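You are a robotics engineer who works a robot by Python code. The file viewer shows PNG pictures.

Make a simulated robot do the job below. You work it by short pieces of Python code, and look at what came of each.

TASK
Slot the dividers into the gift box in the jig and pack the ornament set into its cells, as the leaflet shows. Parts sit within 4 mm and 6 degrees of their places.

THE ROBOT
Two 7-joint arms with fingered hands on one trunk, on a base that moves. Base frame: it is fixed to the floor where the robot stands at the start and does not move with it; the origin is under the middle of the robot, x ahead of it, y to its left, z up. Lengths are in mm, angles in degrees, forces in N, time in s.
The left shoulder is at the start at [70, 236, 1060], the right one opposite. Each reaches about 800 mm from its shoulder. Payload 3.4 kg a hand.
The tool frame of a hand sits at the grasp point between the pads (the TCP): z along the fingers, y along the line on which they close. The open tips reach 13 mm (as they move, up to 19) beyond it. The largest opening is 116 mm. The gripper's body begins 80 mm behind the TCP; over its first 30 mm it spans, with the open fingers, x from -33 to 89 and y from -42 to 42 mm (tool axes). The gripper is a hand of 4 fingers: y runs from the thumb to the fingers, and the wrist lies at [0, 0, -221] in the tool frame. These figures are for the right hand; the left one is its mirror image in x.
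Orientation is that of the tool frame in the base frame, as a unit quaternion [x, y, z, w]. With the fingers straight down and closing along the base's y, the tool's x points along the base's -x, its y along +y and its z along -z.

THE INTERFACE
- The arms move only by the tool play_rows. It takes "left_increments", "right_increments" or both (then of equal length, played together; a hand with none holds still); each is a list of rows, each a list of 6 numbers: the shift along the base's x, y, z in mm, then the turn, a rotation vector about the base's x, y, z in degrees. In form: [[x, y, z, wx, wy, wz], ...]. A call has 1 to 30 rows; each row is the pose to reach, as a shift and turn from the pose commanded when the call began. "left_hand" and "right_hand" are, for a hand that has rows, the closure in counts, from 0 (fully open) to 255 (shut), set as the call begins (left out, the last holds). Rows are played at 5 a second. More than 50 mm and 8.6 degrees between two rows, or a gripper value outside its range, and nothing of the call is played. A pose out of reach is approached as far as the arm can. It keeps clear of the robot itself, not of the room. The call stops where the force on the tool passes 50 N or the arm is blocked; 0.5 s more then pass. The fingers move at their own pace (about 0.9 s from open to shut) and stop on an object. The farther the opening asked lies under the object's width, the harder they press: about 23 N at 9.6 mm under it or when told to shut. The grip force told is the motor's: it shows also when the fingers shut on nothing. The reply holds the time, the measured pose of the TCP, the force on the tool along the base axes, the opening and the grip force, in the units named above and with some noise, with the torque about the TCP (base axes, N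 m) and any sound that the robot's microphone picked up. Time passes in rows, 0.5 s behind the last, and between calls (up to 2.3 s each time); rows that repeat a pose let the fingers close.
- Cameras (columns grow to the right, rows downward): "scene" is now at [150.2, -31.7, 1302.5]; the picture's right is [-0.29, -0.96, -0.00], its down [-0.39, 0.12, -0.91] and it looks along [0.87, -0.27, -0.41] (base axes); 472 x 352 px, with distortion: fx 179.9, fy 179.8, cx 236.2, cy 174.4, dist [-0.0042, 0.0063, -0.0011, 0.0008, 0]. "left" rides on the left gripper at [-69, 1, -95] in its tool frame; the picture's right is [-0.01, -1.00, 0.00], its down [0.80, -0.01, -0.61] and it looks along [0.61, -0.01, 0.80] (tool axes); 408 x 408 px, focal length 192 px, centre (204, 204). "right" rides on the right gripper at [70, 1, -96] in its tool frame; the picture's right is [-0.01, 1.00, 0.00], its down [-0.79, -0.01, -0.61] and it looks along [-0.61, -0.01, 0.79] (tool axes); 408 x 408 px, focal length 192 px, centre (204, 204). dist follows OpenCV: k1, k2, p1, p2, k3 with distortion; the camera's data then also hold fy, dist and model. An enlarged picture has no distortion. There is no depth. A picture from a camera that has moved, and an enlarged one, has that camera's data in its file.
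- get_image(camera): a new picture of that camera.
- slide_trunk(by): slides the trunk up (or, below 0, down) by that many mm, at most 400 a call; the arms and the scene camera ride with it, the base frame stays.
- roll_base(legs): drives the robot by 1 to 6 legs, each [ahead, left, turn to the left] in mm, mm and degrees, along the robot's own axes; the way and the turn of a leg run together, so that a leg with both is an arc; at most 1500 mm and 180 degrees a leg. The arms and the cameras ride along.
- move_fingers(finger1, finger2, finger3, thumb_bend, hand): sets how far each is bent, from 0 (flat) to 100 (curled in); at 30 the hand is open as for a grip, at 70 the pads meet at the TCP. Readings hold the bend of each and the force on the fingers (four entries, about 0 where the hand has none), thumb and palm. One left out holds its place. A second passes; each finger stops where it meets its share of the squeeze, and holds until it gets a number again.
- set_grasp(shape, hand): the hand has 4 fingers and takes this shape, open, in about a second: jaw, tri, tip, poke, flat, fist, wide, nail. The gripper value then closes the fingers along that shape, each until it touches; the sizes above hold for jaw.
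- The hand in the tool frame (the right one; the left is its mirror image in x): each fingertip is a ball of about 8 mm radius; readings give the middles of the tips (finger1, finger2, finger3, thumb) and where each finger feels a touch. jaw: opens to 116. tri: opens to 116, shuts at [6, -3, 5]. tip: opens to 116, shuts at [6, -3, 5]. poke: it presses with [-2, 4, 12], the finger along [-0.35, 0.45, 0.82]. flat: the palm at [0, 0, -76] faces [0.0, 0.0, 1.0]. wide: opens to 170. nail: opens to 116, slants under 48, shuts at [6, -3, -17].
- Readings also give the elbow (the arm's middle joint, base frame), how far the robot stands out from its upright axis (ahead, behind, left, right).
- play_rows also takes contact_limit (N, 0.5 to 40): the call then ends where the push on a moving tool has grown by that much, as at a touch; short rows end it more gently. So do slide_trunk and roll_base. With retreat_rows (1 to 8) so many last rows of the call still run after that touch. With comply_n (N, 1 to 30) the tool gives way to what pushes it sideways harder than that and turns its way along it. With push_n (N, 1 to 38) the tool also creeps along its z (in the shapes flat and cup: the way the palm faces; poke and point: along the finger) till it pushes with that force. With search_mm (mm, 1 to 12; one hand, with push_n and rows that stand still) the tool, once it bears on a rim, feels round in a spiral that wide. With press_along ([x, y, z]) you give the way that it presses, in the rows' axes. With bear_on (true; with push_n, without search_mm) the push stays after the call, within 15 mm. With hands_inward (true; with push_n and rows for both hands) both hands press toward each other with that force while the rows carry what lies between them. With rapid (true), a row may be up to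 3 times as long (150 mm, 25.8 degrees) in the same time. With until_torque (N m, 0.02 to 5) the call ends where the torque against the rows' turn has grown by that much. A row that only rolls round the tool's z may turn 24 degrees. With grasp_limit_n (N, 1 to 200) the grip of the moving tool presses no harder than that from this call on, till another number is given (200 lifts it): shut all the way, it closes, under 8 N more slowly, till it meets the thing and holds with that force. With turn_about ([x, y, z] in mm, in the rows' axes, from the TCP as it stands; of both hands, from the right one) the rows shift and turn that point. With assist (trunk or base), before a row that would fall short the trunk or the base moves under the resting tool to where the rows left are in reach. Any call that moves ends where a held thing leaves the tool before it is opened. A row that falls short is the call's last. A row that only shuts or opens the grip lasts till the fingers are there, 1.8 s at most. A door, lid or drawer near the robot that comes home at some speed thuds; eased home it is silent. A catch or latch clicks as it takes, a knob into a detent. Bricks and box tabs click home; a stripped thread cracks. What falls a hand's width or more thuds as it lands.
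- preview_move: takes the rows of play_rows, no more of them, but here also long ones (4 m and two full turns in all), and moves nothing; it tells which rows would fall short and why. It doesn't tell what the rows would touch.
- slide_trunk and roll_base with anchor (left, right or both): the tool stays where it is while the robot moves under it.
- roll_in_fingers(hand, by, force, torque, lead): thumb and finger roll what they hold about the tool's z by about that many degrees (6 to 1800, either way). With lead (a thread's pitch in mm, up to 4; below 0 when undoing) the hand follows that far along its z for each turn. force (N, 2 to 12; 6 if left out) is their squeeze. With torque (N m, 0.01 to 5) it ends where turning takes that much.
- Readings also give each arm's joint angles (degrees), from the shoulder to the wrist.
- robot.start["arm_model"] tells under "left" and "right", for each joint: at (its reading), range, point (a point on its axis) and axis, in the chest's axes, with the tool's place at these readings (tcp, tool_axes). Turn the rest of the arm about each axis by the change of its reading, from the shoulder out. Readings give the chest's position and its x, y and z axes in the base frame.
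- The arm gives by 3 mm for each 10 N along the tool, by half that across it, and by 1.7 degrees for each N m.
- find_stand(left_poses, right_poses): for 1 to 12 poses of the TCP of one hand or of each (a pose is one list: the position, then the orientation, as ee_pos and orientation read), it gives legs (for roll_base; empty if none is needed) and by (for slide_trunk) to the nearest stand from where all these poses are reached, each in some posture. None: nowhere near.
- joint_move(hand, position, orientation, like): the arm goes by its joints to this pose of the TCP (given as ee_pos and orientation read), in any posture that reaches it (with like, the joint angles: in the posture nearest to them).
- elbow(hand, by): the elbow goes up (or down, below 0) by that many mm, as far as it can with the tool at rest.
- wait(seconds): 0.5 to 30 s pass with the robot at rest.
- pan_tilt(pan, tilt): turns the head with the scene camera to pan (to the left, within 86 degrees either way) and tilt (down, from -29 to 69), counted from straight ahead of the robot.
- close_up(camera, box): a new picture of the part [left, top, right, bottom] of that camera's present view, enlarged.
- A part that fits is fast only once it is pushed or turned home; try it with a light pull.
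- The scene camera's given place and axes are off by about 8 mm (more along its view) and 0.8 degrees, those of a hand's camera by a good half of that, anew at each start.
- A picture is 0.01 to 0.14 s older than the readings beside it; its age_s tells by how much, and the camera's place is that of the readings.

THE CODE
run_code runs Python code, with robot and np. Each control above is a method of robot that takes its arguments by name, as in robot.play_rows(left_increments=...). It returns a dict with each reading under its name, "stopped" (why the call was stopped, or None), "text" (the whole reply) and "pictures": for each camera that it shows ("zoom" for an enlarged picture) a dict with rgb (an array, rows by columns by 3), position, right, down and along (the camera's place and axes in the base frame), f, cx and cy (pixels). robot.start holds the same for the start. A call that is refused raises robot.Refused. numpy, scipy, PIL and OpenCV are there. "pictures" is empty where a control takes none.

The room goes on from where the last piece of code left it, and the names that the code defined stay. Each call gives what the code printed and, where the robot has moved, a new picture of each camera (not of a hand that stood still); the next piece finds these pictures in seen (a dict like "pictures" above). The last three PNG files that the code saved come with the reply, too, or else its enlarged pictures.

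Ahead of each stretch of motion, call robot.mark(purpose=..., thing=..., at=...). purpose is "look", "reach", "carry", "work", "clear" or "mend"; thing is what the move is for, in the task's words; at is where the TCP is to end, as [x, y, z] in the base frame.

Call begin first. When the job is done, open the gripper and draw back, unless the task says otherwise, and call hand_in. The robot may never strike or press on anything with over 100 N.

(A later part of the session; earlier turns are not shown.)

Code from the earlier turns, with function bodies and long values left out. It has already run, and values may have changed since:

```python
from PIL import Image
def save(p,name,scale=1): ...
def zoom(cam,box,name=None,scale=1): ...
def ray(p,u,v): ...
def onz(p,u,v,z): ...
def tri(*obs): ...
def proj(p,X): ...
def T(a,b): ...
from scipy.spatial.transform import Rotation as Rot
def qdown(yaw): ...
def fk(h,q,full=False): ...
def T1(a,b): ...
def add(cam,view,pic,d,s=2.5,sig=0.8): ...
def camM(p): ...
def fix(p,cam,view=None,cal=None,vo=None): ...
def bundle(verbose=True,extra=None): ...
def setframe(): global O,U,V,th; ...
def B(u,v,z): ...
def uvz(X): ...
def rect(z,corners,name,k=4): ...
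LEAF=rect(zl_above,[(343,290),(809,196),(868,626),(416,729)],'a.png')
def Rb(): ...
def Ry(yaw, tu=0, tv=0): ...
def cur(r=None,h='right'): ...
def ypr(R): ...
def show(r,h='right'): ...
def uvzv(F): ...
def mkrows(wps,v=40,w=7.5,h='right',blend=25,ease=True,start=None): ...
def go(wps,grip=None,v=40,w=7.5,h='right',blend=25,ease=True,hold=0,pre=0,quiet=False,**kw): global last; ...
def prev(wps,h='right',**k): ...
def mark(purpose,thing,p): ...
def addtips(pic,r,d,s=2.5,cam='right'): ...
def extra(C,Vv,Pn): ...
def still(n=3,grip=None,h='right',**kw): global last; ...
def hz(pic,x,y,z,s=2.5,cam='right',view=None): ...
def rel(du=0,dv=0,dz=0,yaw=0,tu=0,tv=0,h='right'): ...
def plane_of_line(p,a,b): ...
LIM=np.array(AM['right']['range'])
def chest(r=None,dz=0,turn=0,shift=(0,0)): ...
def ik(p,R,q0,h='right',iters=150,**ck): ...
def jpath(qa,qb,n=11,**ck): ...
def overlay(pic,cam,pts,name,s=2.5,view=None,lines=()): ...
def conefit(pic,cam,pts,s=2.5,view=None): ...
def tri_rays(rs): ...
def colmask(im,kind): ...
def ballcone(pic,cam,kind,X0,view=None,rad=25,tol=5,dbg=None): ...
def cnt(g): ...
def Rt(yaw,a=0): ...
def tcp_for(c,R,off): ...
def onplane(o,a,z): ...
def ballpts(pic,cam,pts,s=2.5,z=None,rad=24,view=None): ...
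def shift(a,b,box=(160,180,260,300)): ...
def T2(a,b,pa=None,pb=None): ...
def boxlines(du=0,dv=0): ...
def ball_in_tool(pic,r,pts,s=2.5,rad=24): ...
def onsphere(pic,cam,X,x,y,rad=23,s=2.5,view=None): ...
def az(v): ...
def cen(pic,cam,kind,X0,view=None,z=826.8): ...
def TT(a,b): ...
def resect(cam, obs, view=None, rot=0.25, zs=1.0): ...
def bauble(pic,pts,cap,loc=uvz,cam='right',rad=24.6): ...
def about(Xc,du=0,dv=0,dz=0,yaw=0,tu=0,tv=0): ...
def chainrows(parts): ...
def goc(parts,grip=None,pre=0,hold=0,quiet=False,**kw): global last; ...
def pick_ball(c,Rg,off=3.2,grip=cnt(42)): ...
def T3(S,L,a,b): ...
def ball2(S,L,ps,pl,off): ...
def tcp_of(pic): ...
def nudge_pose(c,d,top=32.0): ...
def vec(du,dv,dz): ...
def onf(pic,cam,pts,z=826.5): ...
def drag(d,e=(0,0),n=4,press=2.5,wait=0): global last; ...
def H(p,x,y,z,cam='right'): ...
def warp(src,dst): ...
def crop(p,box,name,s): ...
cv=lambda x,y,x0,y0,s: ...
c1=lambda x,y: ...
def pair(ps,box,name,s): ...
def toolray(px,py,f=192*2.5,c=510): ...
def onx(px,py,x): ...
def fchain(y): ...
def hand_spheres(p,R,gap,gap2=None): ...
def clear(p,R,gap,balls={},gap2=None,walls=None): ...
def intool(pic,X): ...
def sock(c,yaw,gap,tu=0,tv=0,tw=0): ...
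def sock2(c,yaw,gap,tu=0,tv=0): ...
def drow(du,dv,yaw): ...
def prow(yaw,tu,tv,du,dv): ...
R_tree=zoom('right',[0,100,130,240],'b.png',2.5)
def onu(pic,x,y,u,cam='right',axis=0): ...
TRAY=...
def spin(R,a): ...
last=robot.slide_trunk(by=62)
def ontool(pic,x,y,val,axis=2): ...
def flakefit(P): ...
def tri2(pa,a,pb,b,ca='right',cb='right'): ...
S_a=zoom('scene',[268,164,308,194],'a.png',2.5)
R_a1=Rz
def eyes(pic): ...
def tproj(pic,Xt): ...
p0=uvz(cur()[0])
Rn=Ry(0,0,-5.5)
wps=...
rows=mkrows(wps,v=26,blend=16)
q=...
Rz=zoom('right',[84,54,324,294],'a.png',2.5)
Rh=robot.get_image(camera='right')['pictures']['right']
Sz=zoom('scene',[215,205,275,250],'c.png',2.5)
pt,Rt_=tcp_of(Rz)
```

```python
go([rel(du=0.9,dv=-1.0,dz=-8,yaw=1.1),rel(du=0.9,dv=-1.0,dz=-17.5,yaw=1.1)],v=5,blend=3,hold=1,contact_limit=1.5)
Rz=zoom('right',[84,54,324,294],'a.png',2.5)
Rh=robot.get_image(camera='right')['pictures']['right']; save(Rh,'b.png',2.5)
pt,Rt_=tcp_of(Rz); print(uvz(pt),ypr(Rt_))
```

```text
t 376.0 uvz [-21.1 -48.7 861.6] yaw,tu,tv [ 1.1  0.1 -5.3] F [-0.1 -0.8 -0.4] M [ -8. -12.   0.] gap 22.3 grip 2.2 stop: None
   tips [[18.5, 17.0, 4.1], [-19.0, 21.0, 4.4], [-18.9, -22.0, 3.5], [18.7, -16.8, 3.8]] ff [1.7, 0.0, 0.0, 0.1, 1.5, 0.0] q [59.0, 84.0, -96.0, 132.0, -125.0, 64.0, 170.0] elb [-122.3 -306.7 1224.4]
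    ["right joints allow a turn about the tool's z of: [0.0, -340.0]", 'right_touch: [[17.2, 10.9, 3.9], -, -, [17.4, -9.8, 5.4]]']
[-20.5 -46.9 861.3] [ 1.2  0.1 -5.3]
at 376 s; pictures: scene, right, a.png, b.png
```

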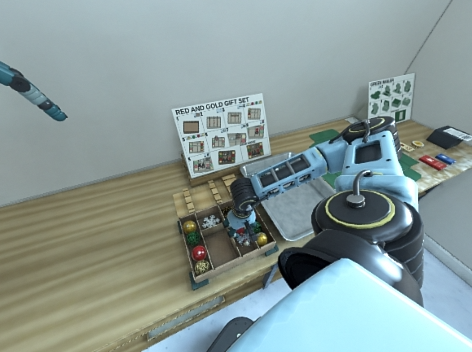

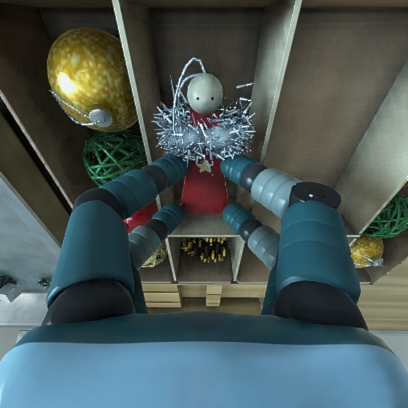

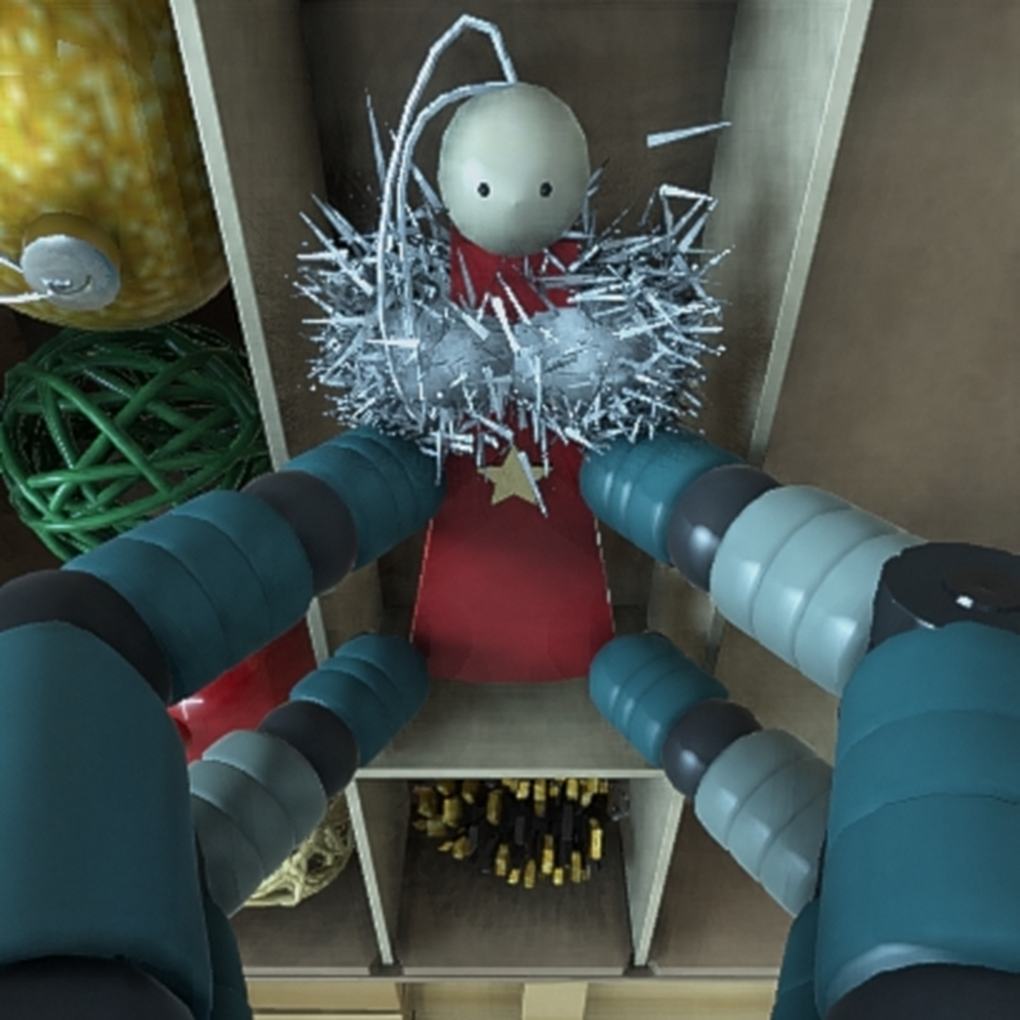

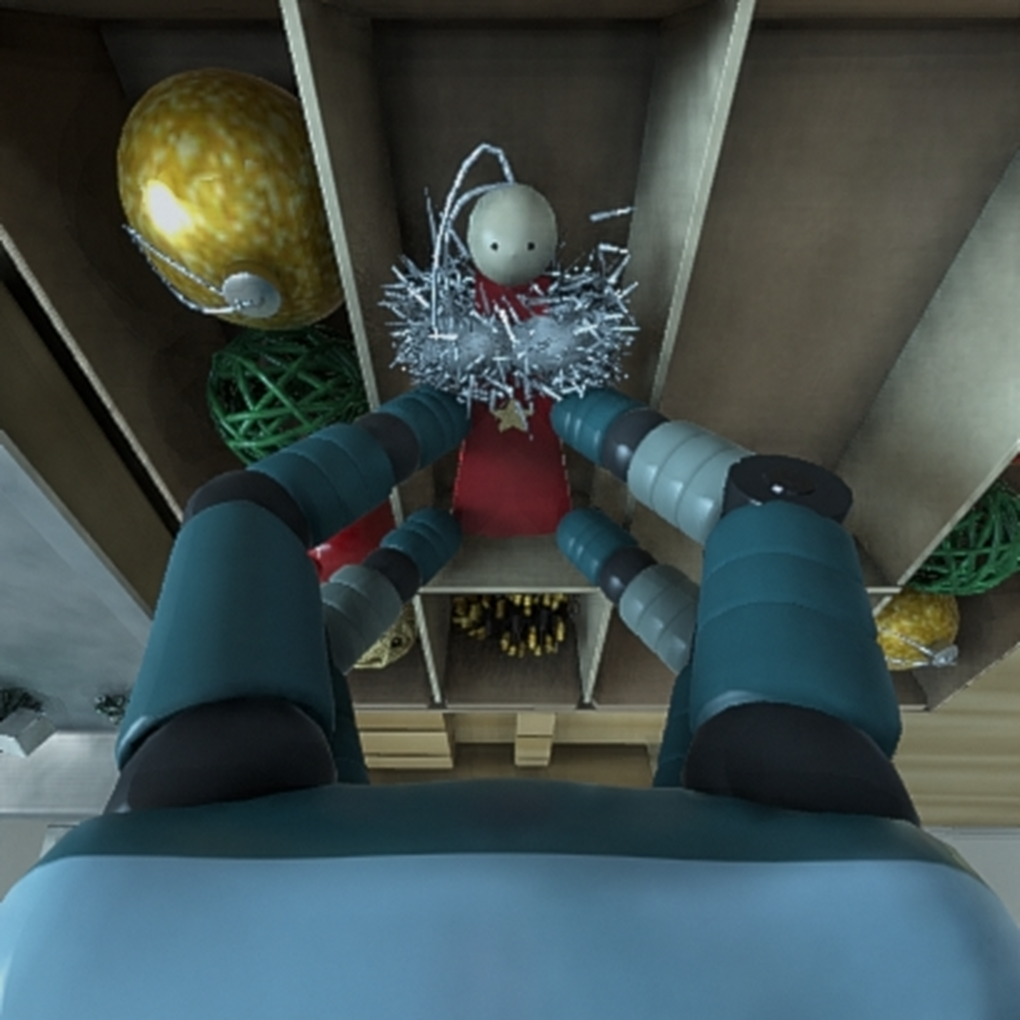

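```python
print('star',ontool(Rz,512,480,4.5),'head',ontool(Rz,514,168,-0.3),'hem',ontool(Rz,510,682,13.5))
w={}
for nm,(x,y,z) in dict(d3a=(193,0,853.8),d3b=(287,455,853.8),d3c=(392,960,853.8),d2a=(850,0,853.8),d2b=(750,455,853.8),d2c=(637,960,853.8),cross=(510,769,853.8),crossbase=(400,606,803.3)).items(): w[nm]=H(Rz,x,y,z); print(nm,w[nm])
print(H(Rh,510,19,803.3))
dv_=ontool(Rz,512,480,4.5)[1][1]-(w['d3b'][1]+w['d2b'][1])/2; print(dv_)
if abs(dv_-0.3)<1.5:
    mark('clear','angel',(-20,-47,890))
    still(3,grip=cnt(26))
    Rz=zoom('right',[84,24,324,264],'a.png',2.5)
    Sz=zoom('scene',[215,205,275,250],'c.png',2.5)
```

```text
star (array([20.5,  0. ,  4.5]), array([-40.5, -47.4, 855. ])) head (array([58.5,  0.6, -0.3]), array([-78.8, -47.6, 856.2])) hem (array([-23.4,  -0.8,  13.5]), array([  4. , -47.2, 850.1]))
d3a [-92.1 -78.3 853.8]
d3b [-43.3 -77.9 853.8]
d3c [102.1 -76.5 853.8]
d2a [-92.7 -15.8 853.8]
d2b [-44.  -15.2 853.8]
d2c [101.1 -13.9 853.8]
cross [ 24.  -47.  853.8]
crossbase [ 26.3 -73.4 803.3]
[-108.3  -48.4  803.3]
-0.8499999999999943
t 377.1 uvz [-21.  -48.6 861.7] yaw,tu,tv [ 1.1  0.1 -5.4] F [-0.  -0.5  0.6] M [-49.  -9. -30.] gap 25.8 grip 0.0 stop: None
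   tips [[19.2, 20.8, 4.3], [-19.0, 21.0, 4.4], [-18.3, -20.4, 3.7], [18.3, -20.2, 3.7]] ff [0.0, 0.1, 0.0, 0.0, 0.0, 0.0] q [59.0, 84.0, -96.0, 132.0, -125.0, 64.0, 170.0] elb [-122.3 -306.7 1224.4]
    ["right joints allow a turn about the tool's z of: [0.0, -340.0]", 'right_mean force: [-0.06, 0.15, -0.16]']
at 377 s; pictures: scene, right, a.png, c.png
```

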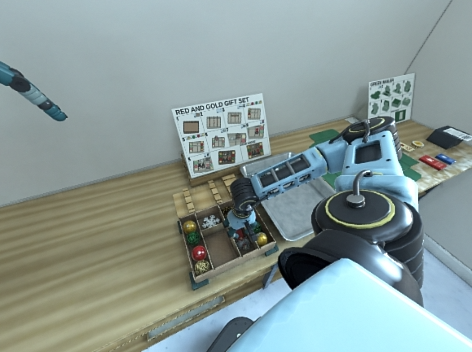

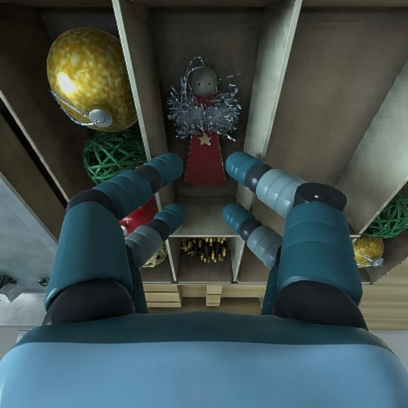

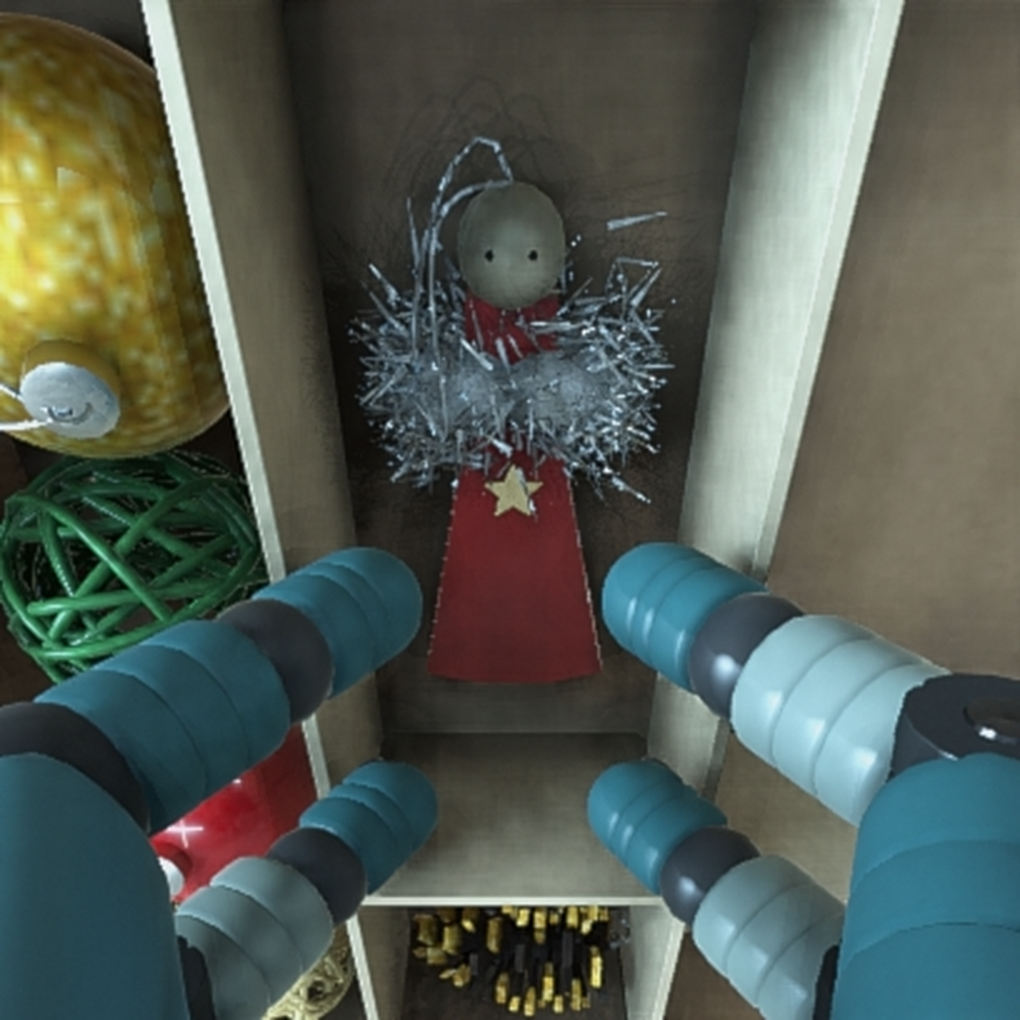

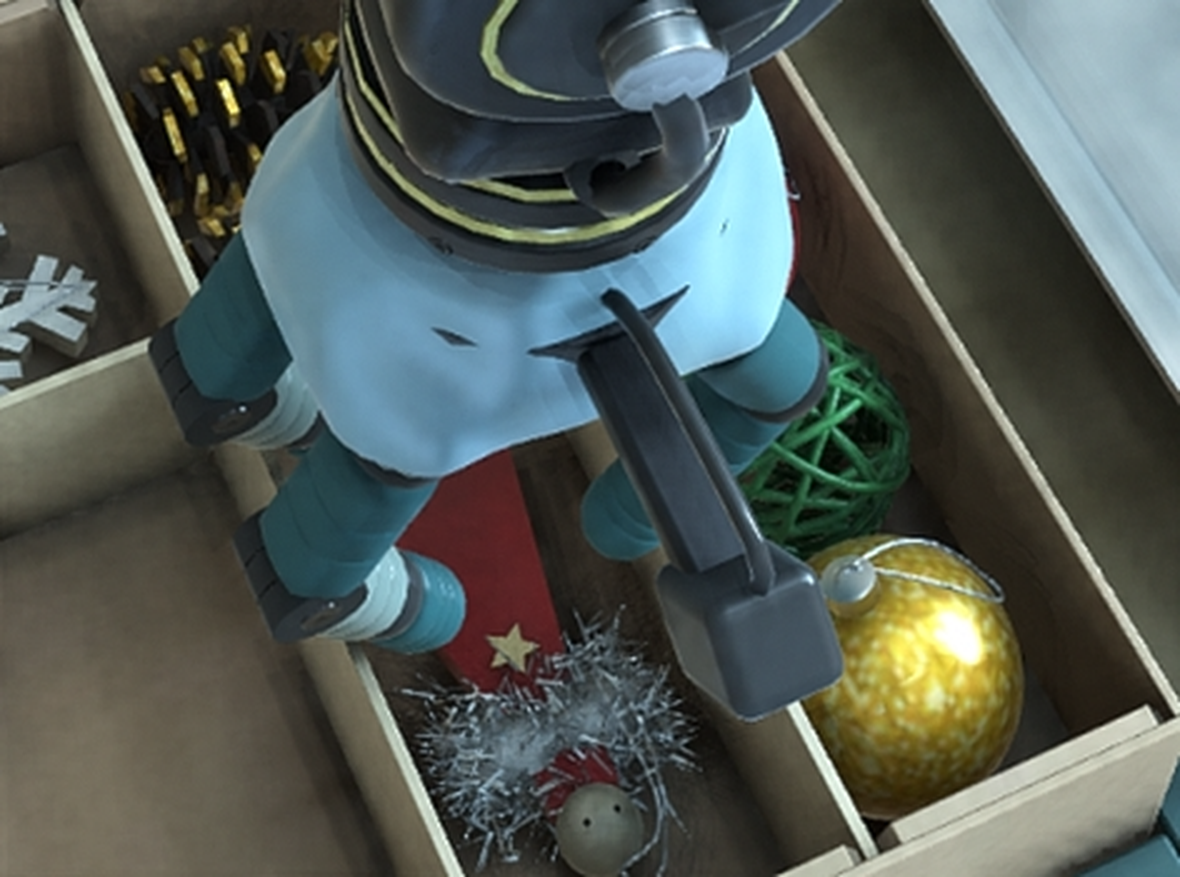

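```python
R_a6=Rz
print('star',H(Rz,513,492,813.8),'head',H(Rz,512,246,813.3),'corners',H(Rz,427,673,809.5),H(Rz,603,671,809.5))
for nm,(x,y,z) in dict(d3a=(166,0,853.8),d3b=(286,580,853.8),d2a=(882,0,853.8),d2b=(750,580,853.8),crossbase=(515,733,803.3),cross=(515,897,853.8),d3base=(384,730,803.3),d2base=(648,730,803.3)).items(): print(nm,H(Rz,x,y,z))
print('scene',H(Sz,513,648,813.8,'scene'),H(Sz,601,828,813.3,'scene'),H(Sz,100,497,803.3,'scene'),H(Sz,400,757,853.8,'scene'),H(Sz,830,778,853.8,'scene'))
S_t=zoom('scene',[244,158,296,197],'a.png',2.5)
save(R_tree,'b.png',2.5)
Image.fromarray(LEAF.astype(np.uint8)[420:900,270:690]).resize((945,1080),Image.LANCZOS).save('c.png')
```

```text
star [-38.3 -47.2 813.8] head [-75.3 -47.7 813.3] corners [  4.2 -65.1 809.5] [  3.3 -27.4 809.5]
d3a [-100.8  -78.4  853.8]
d3b [-43.5 -77.9 853.8]
d2a [-101.4  -15.5  853.8]
d2b [-44.2 -15.2 853.8]
crossbase [ 26.1 -45.9 803.3]
cross [ 24.5 -46.  853.8]
d3base [ 25.6 -77.1 803.3]
d2base [ 24.8 -14.3 803.3]
scene [-37.5 -48.1 813.8] [-74.7 -48.9 813.3] [ 27.6  12.2 803.3] [-64.  -13.5 853.8] [-96.8 -80.5 853.8]
at 377 s; pictures: a.png, b.png, c.png
```

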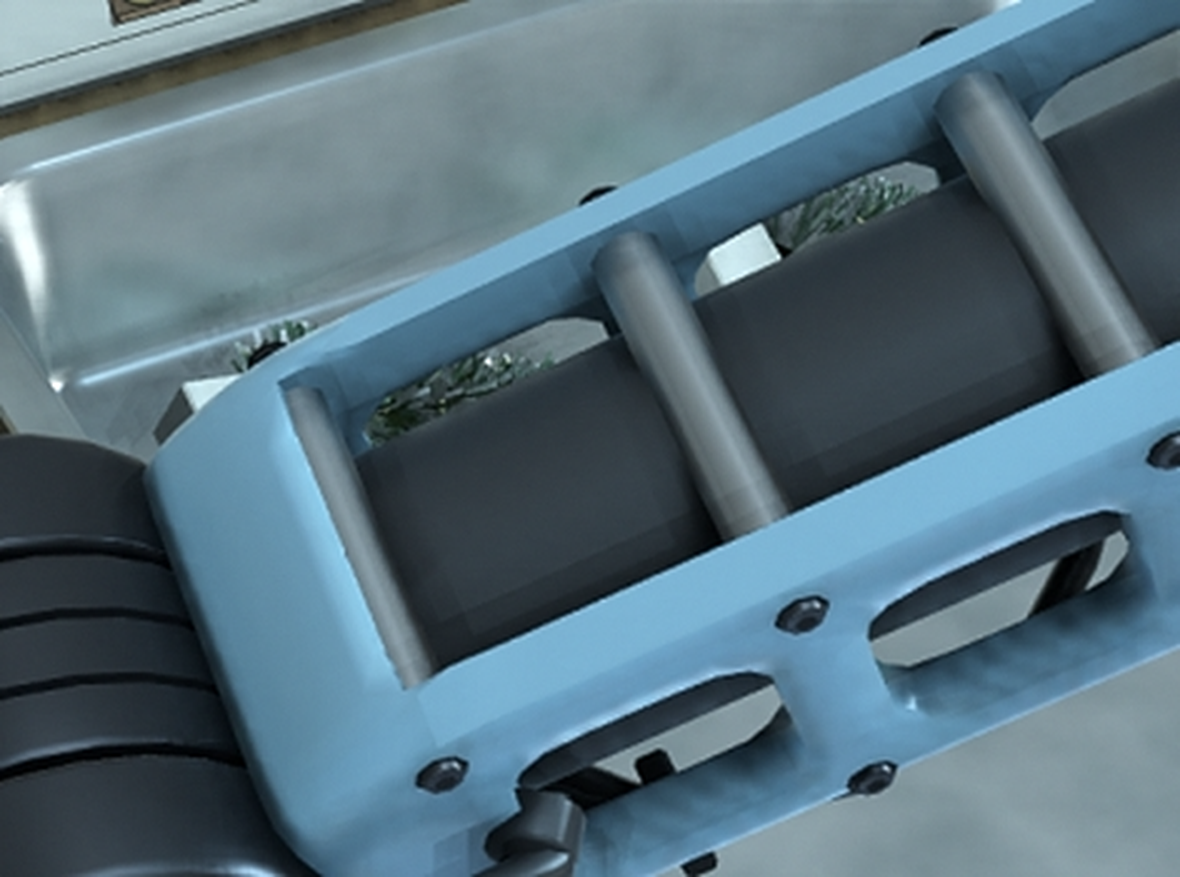

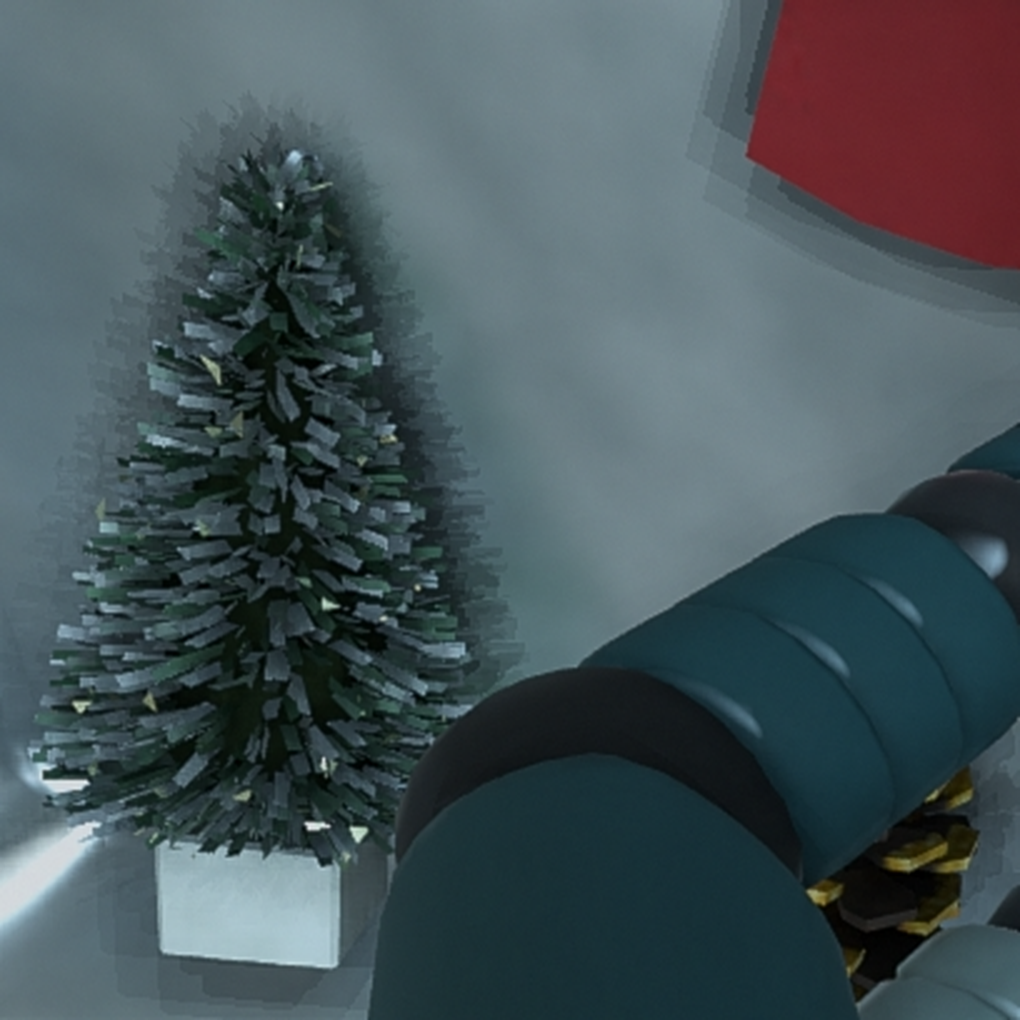

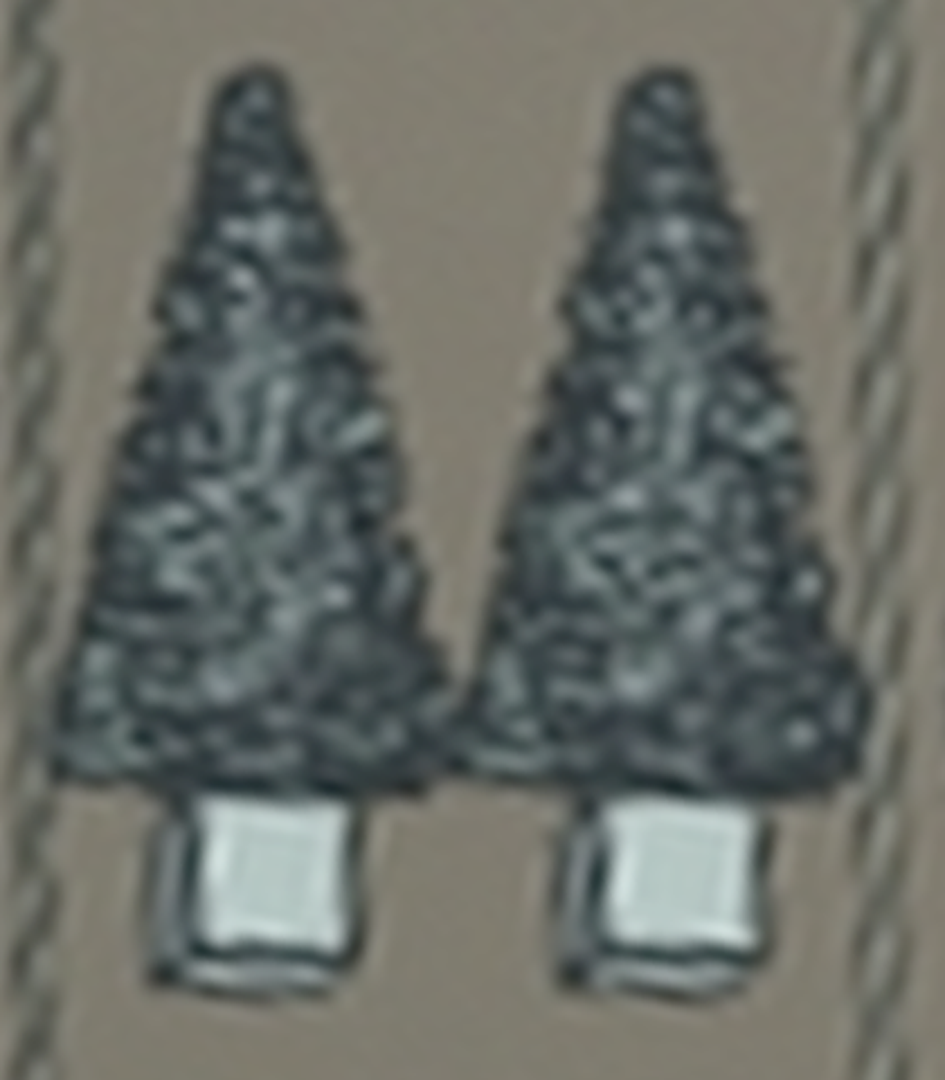

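```python
Rn=Ry(1,0,5.3)
for g in (86,90):
  vv=-47.3+g/2+8
  for du in (0,-4): print(g,clear((-18.5+du,vv,824.2),Rn,g))
p0=uvz(cur()[0])
wps=[((p0[0],p0[1],880),None),((-19,-20,893),Ry(1,0,2)),((-18.5,4.7,884),Rn),((-18.5,4.7,830),Rn)]
prev(wps,v=20,blend=8)
```

```text
86 {}
86 {}
90 {'d1': 3.7}
90 {'d1': 3.7}
every row is in reach
right fingertips at the last pose, as now bent (base frame): [[875.0, -191.0, 826.0], [912.0, -198.0, 824.0], [905.0, -238.0, 824.0], [869.0, -232.0, 827.0]]
at 377 s; pictures: scene
```

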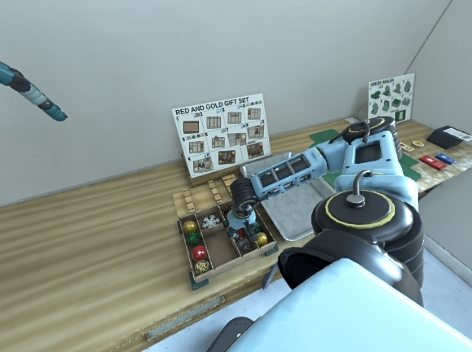

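```python
go([((p0[0],p0[1]+1,882),None)],v=14,quiet=True)
mark('mend','angel',(-22,5.5,824))
go([((-19,-15,892),Ry(1,0,3)),((-18.5,4.7,882),Rn),((-18.5,4.7,830),Rn)],grip=cnt(88),v=16,blend=8)
Rh=robot.get_image(camera='right')['pictures']['right']; save(Rh,'b.png',2.5)
Sz=zoom('scene',[215,205,275,250],'c.png',2.5)
```

```text
t 380.4 uvz [-18.4   2.5 829.3] yaw,tu,tv [ 1.1 -0.2  4.9] F [0.2 0.1 0.7] M [  4. -20. -10.] gap 87.6 grip 0.0 stop: None
   tips [[19.2, 52.1, 3.9], [-18.7, 50.8, 4.8], [-18.2, -51.8, 4.9], [17.9, -52.2, 5.8]] ff [0.0, 0.1, 0.1, 0.0, 0.0, 0.0] q [64.0, 68.0, -100.0, 117.0, -111.0, 66.0, 167.0] elb [ -73.2 -257.1 1191.3]
    ["right joints allow a turn about the tool's z of: [0.0, -340.0]"]
at 380 s; pictures: scene, right, b.png, c.png
```

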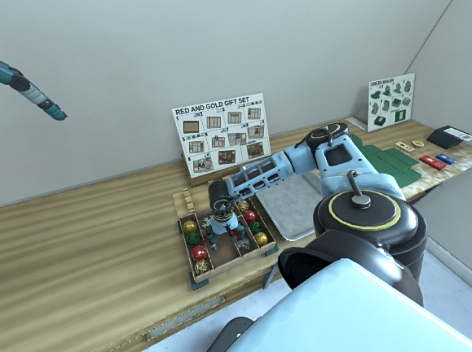

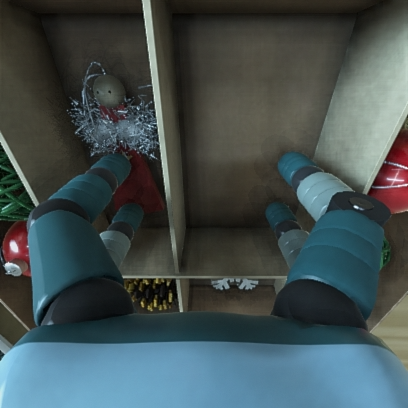

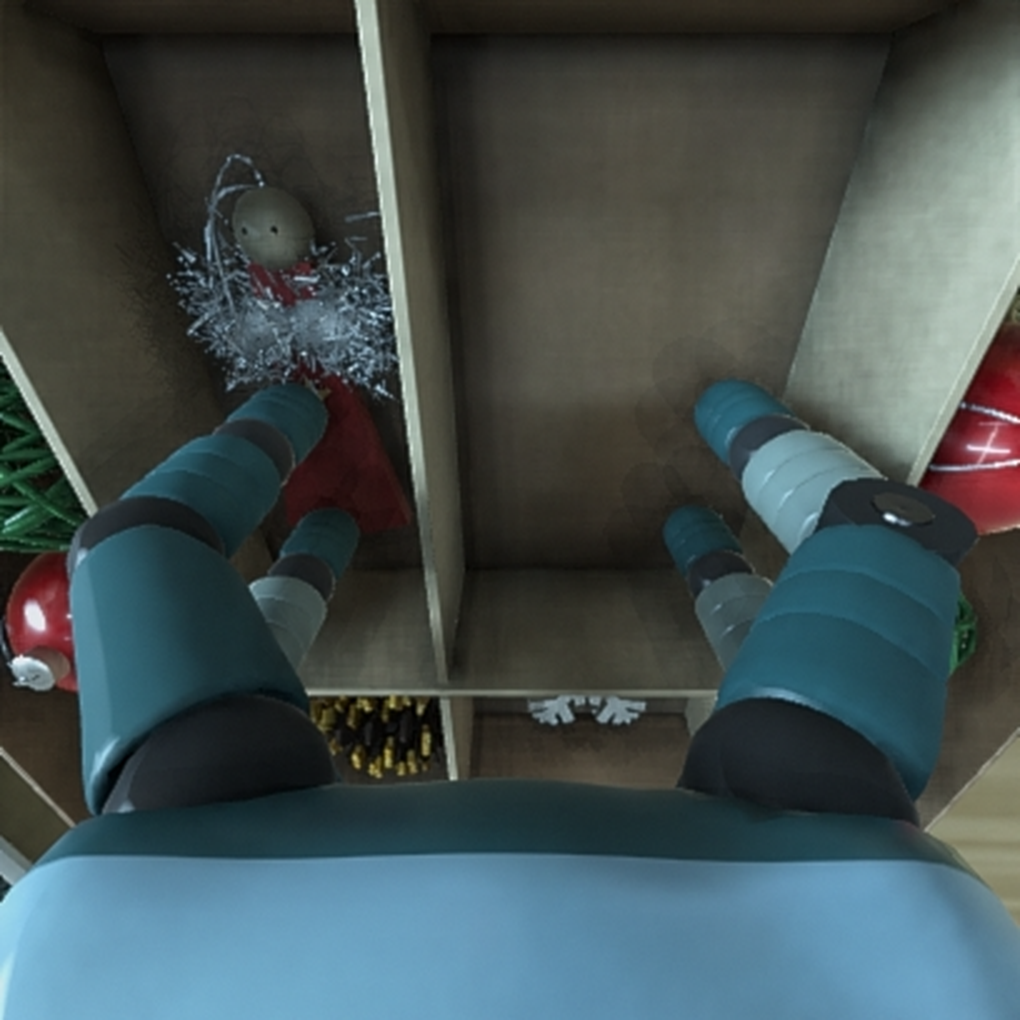

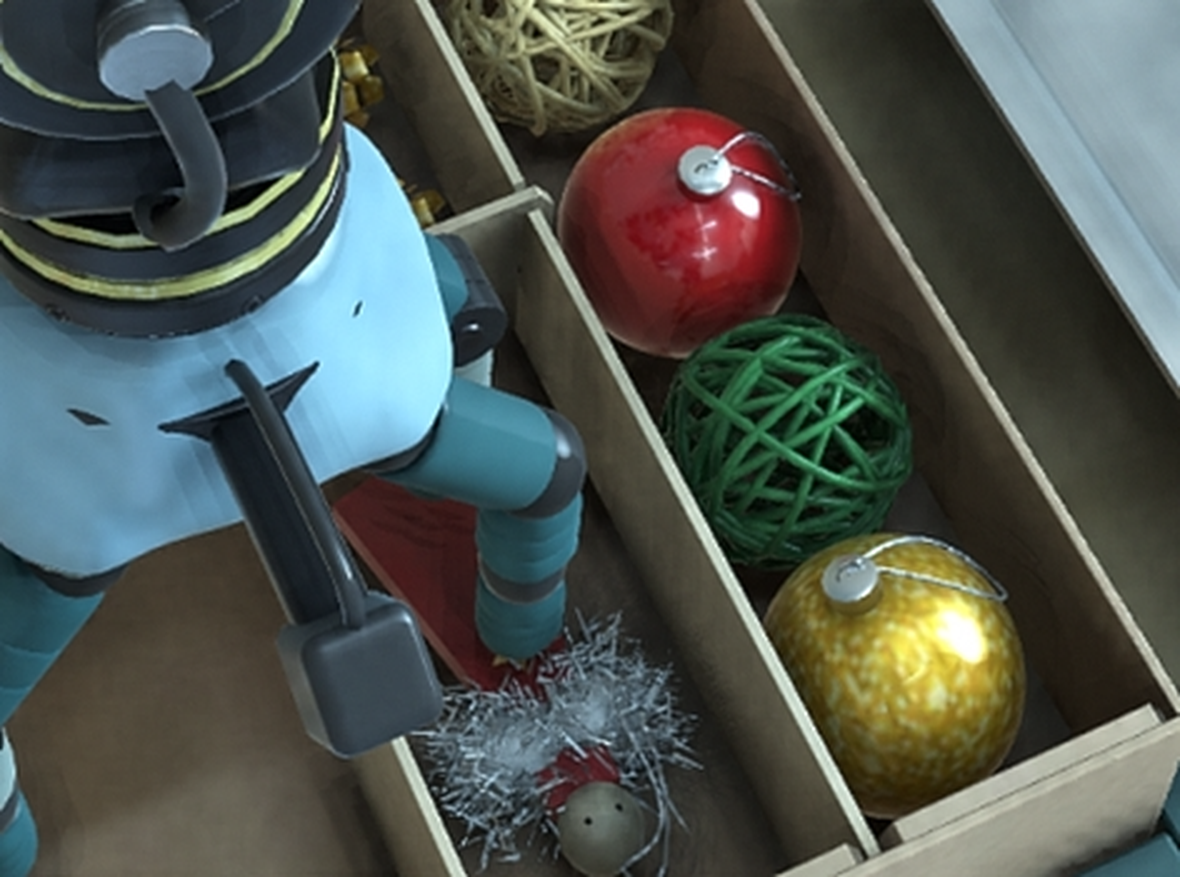

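```python
S_a7=Sz
print(H(Rh,273,227,813.3),H(Rh,412,526,809.5),H(Rh,230,34,803.3),H(Rh,380,569,803.3))
go([rel(dv=1.2,dz=-2),rel(dv=1.2,dz=-8)],v=1.3,blend=1,ease=False,contact_limit=1.3)
assert last['stopped']
go([rel(du=-4.2,dv=0.9,dz=-0.15)],v=1.5,hold=1)
Rz=zoom('right',[40,10,260,230],'a.png',2.5)
Sz=zoom('scene',[215,205,275,250],'c.png',2.5)
```

```text
[-75.9 -48.1 813.3] [  4.4 -26.7 809.5] [-108.5  -52.6  803.3] [ 26.8 -41.1 803.3]
t 382.4 uvz [-17.1   5.  824.1] yaw,tu,tv [ 1.1 -0.2  4.9] F [ 0.   0.8 -0.9] M [ -2.  10. -50.] gap 87.7 grip 0.1 stop: stopped in row 7 (right hand): the force on the tool changed by as much as was asked; the commanded pose now lies on the row's line, as far along as the tool got
   tips [[19.2, 52.1, 3.9], [-18.7, 50.8, 4.8], [-19.1, -51.7, 4.1], [17.9, -52.2, 5.8]] ff [0.0, 0.0, 0.1, 0.1, 0.1, 0.0] q [63.0, 67.0, -100.0, 116.0, -111.0, 65.0, 167.0] elb [ -71.7 -252.3 1191. ]
    ["right joints allow a turn about the tool's z of: [0.0, -340.0]", "stopped in row 7 (right hand): the force on the tool changed by as much as was asked; the commanded pose now lies on the row's line, as far along as the tool got"]
t 383.8 uvz [-22.5   5.7 822.8] yaw,tu,tv [ 1.1 -0.2  5.1] F [1.5 0.4 1.9] M [-104.  -40.   60.] gap 87.7 grip 0.1 stop: None
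   tips [[19.2, 52.1, 3.9], [-18.7, 50.8, 4.8], [-19.1, -51.7, 4.1], [17.9, -52.2, 5.8]] ff [0.0, 0.0, 1.1, 0.0, 1.5, 0.0] q [63.0, 67.0, -100.0, 117.0, -112.0, 65.0, 168.0] elb [ -73.6 -255.6 1188.9]
    ["right joints allow a turn about the tool's z of: [0.0, -340.0]", 'right_touch: [-, -, [-20.2, -55.9, 12.0], [21.0, -53.9, 10.3]]']
at 384 s; pictures: scene, right, a.png, c.png
```

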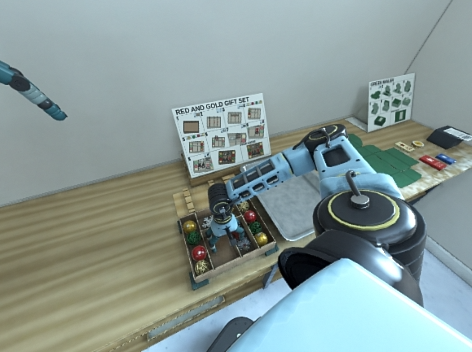

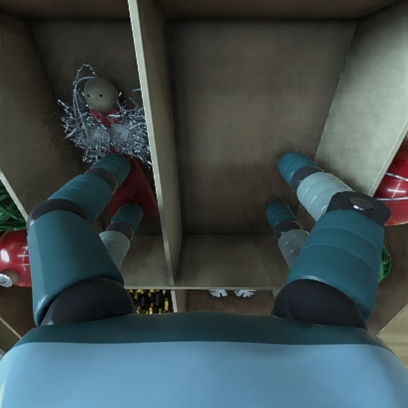

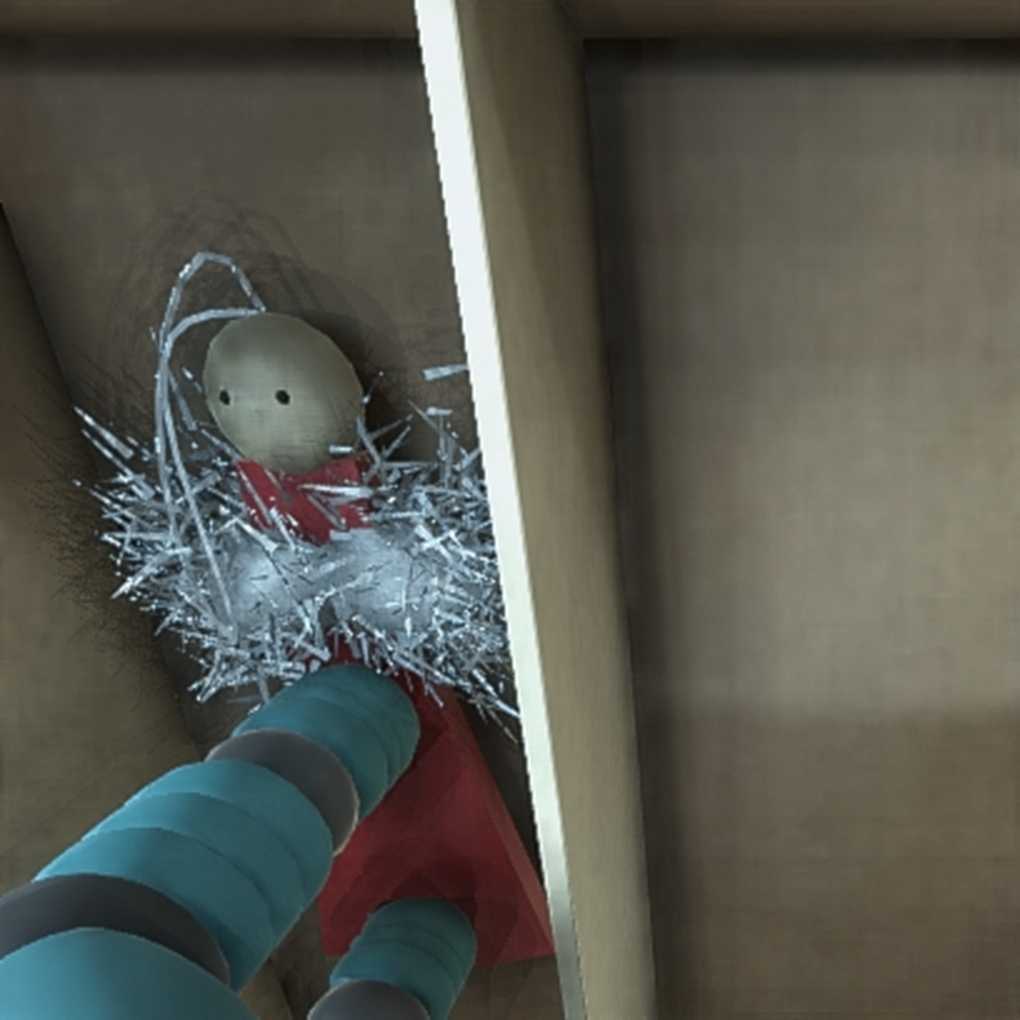

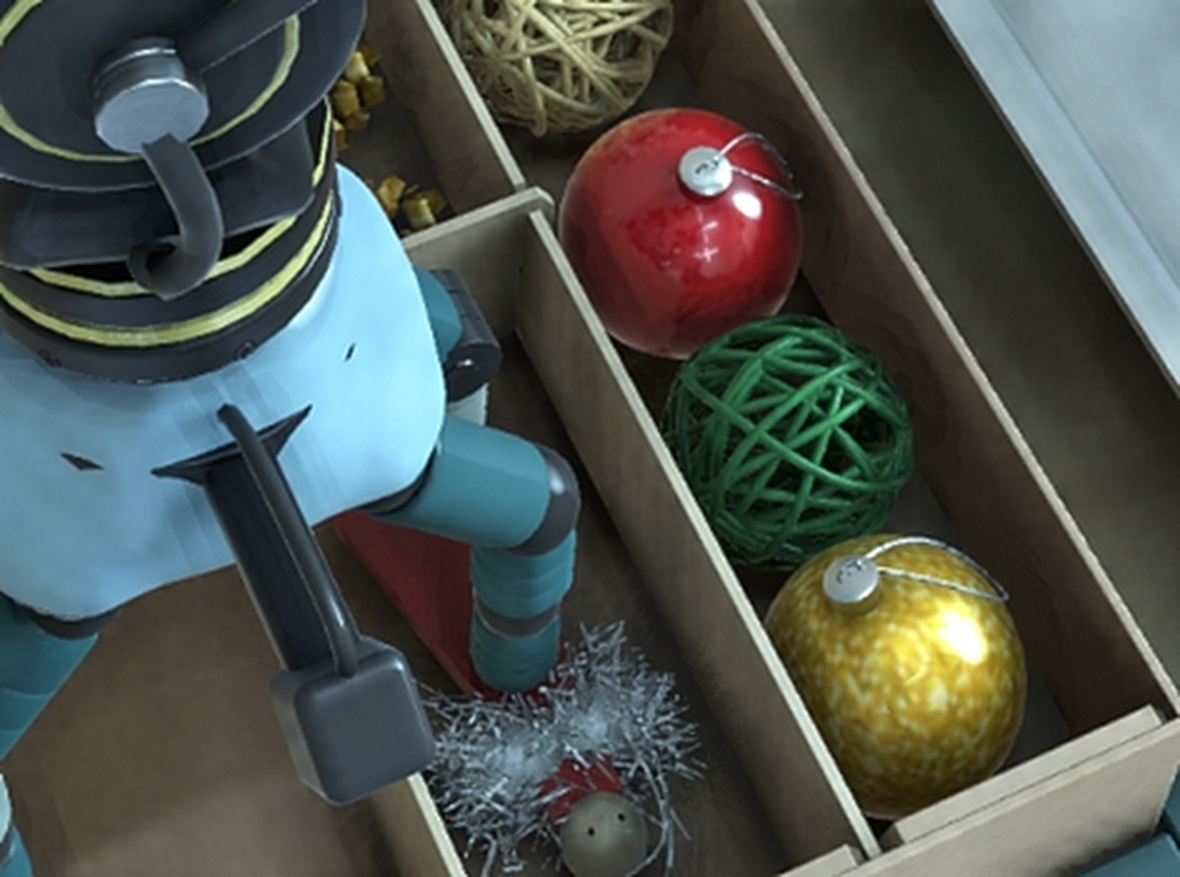

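```python
print('shift',H(Sz,607,823.5,819,'scene')-H(S_a7,603,814,819,'scene'))
print('head',H(Rz,284,392,813.3),'front',H(Rz,300,37,803.3),H(Rz,800,39,803.3),'d2',H(Rz,470,380,853.8),'corner',H(Rz,322,953,809.5),H(Rz,553,955,809.5))
crop(S_a,[40,30,160,120],'a.png',9)
from scipy.optimize import least_squares
def cubeR(yaw,pitch,roll):
    # a: along the tree toward its tip (yaw from +u), b: its left, c: up
    return Rot.from_euler('ZYX',[yaw,pitch,roll],degrees=True)
def cubefit(obs,x0,s=None):
    def f(x):
        R_=cubeR(*x[3:6]); ss=x[6] if s is None else s; r=[]
        for pic,cam,pts in obs:
            q=fix(pic,cam)
            for sg,xy in pts: r+=list(proj(q,B(*(x[:3]+R_.apply(np.array(sg)*ss/2))))*2.5-np.array(xy))
        return r+[(x[6]-18)*0.01]
    o=least_squares(f,x0); return np.round(o.x,1),np.round(np.abs(o.fun).max(),1)
```

```text
shift [-1.7  0.1  0. ]
head [-78.4 -47.7 813.3] front [-109.7  -42.1  803.3] [-110.     9.1  803.3] d2 [-81.4 -15.  853.8] corner [  1.7 -65.2 809.5] [  1.5 -27.5 809.5]
at 384 s; pictures: a.png
```

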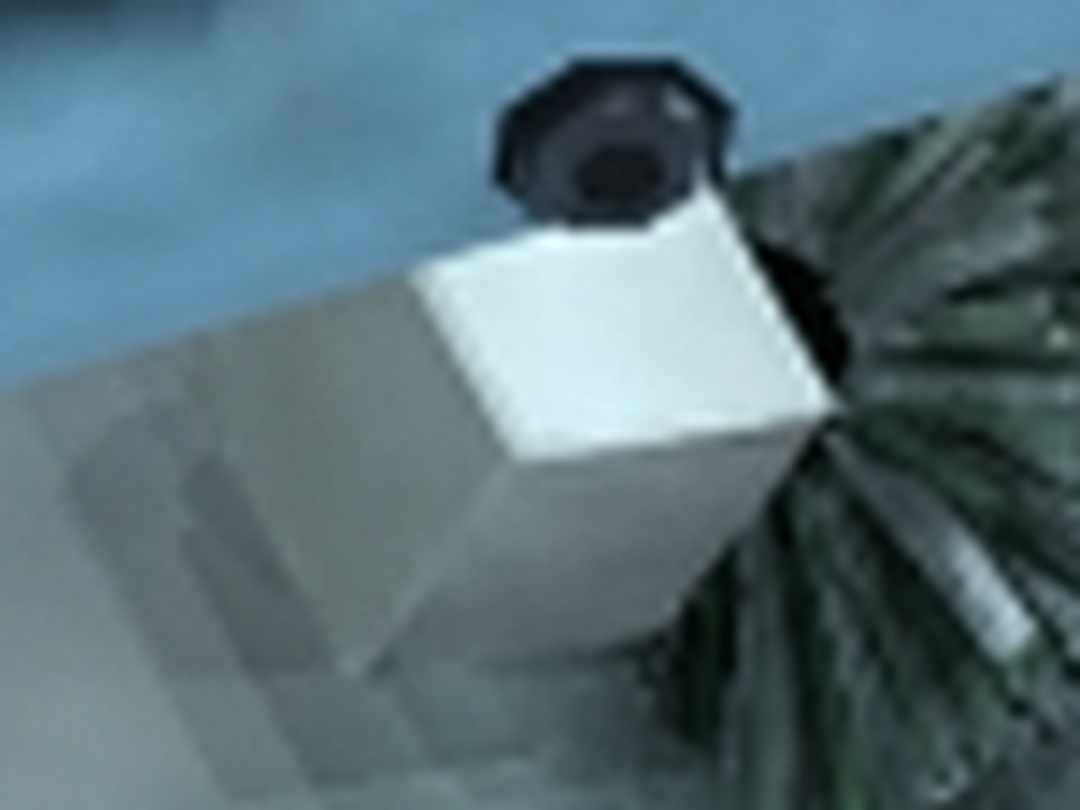

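```python
c=lambda x,y:((40+x/9)*2.5,(30+y/9)*2.5)
obs=[(S_a,'scene',[((-1,-1,1),c(513,462)),((1,-1,1),c(835,410)),((-1,-1,-1),c(352,678)),((1,-1,-1),c(660,632)),((1,1,1),c(703,178))])]
for s in (17,18,19): print(s,cubefit(obs,[207,-353,826,-90,13,10,18],s=s))
obs=[(R_tree,'right',[((-1,1,1),(160,953)),((-1,-1,1),(335,968))])]
print(H(R_tree,160,953,838),H(R_tree,335,968,835), H(R_tree,275,160,806),H(R_tree,25,765,823),H(R_tree,470,690,823), uvz(R_tree['position']))
print(H(R_a1,229,945,835),H(R_a1,300,935,833),H(R_a1,234,989,838),H(R_a1,305,979,835),H(R_a1,222,640,806))
q=last['right_joint angles']
for nm,p in (('left',(207,-247,824)),('right',(207,-371,824))):
    for tv in (0,-6,-11):
        for dz in (0,-40,-80):
            r=ik(p,Ry(90,0,tv),[61,79,-103,53,-66,54,-9],dz=dz); print(nm,tv,dz,np.round(r[0]),round(r[1],1),round(r[2],1))
```

```text
17 (array([ 215.4, -358. ,  816.3,  -96.4,   12. ,   11.2,   18. ]), np.float64(7.7))
18 (array([ 245.6, -384.1,  778.9,  -96.4,   12. ,   11.2,   18. ]), np.float64(7.7))
19 (array([ 275.9, -410.3,  741.5,  -96.4,   12. ,   11.2,   18. ]), np.float64(7.7))
[ 218.4 -219.6  838. ] [ 199.4 -220.4  835. ] [ 211.2 -318.7  806. ] [ 242.1 -231.8  823. ] [ 185.9 -265.1  823. ] [  97.9 -402.   966. ]
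[ 217.  -237.1  835. ] [ 198.5 -238.8  833. ] [ 218.2 -221.   838. ] [ 199.5 -221.1  835. ] [ 210.4 -315.7  806. ]
left 0 0 [ 63.  64. -95.  47. -78.  61.   5.] 0.0 45.2
left 0 -40 [ 68.  70. -94.  55. -82.  66.   8.] 0.0 49.4
left 0 -80 [ 74.  74. -94.  61. -84.  71.  11.] 0.0 44.2
left -6 0 [ 62.  71. -95.  58. -82.  53.  11.] 0.0 52.2
left -6 -40 [ 67.  76. -94.  65. -85.  58.  13.] 0.0 53.0
left -6 -80 [ 72.  79. -93.  70. -88.  64.  15.] 0.0 51.1
left -11 0 [ 61.  75. -95.  65. -86.  46.  15.] 0.0 52.0
left -11 -40 [ 66.  80. -94.  72. -89.  52.  18.] 0.0 53.0
left -11 -80 [ 71.  83. -92.  76. -91.  58.  19.] 0.0 54.5
right 0 0 [  57.   53. -118.    5.  -33.   67.  -31.] 37.7 3.0
right 0 -40 [  63.   54. -119.    5.  -39.   71.  -30.] 16.6 3.0
right 0 -80 [ 69.  64. -93.  20. -72.  74. -22.] 0.0 17.9
right -6 0 [  56.   54. -108.    5.  -41.   62.  -32.] 6.6 3.0
right -6 -40 [ 62.  70. -93.  33. -67.  61. -18.] 0.0 30.7
right -6 -80 [ 68.  77. -92.  42. -74.  65. -13.] 0.0 40.0
right -11 0 [ 54.  69. -93.  34. -60.  50. -20.] 0.0 31.6
right -11 -40 [ 60.  77. -93.  45. -68.  53. -14.] 0.0 42.8
right -11 -80 [ 67.  82. -92.  52. -74.  58. -10.] 0.0 49.8
at 384 s; pictures: none, as the robot has not moved
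```

```python
print('rim',H(S_t,0,137,855,'scene'),H(S_t,465,2,855,'scene'),'inner',H(S_t,30,168,855,'scene'),H(S_t,500,35,855,'scene'),'floor edge',H(S_t,80,383,802,'scene'),H(S_t,330,310,802,'scene'))
RT=Ry(90,0,-10)
TR=dict(TRAY); TR['tback']=((252,-480,800),(275,-175,855))
for vv in (-245,-369):
    pT=tcp_for((211,vv,820.5),RT,np.array([0,0,4.6])); print(np.round(pT,1),clear(pT,RT,40,walls=TR))
p0=uvz(cur()[0]); pT=np.array(tcp_for((211,-245,820.5),RT,np.array([0,0,4.6])))
upT=-uvzv(RT.apply([0,0,100]))/100; print(upT)
st=(B(p0[0],p0[1],886),cur()[1])
wps=[((p0[0]+25,p0[1]-25,905),Ry(12,0,3)),((195,-232,903),Ry(88,0,-10)),(tuple(pT+upT*42),RT)]
prev([((p0[0],p0[1],886),None)]+wps+[(tuple(pT),RT)],v=38,blend=18)
```

```text
rim [ 284.9 -208.3  855. ] [ 284.5 -324.4  855. ] inner [ 273.3 -210.1  855. ] [ 271.5 -326.   855. ] floor edge [ 255.8 -216.4  802. ] [ 254.2 -279.   802. ]
[ 210.2 -245.   825. ] {'tback': -5.2, 'tfloor': 5.6}
[ 210.2 -369.   825. ] {'tback': -5.2, 'tfloor': 5.6}
[-0.2 -0.   1. ]
every row is in reach
right fingertips at the last pose, as now bent (base frame): [[1014.0, -513.0, 813.0], [1023.0, -476.0, 812.0], [1122.0, -495.0, 830.0], [1115.0, -531.0, 829.0]]
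at 384 s; pictures: scene
```

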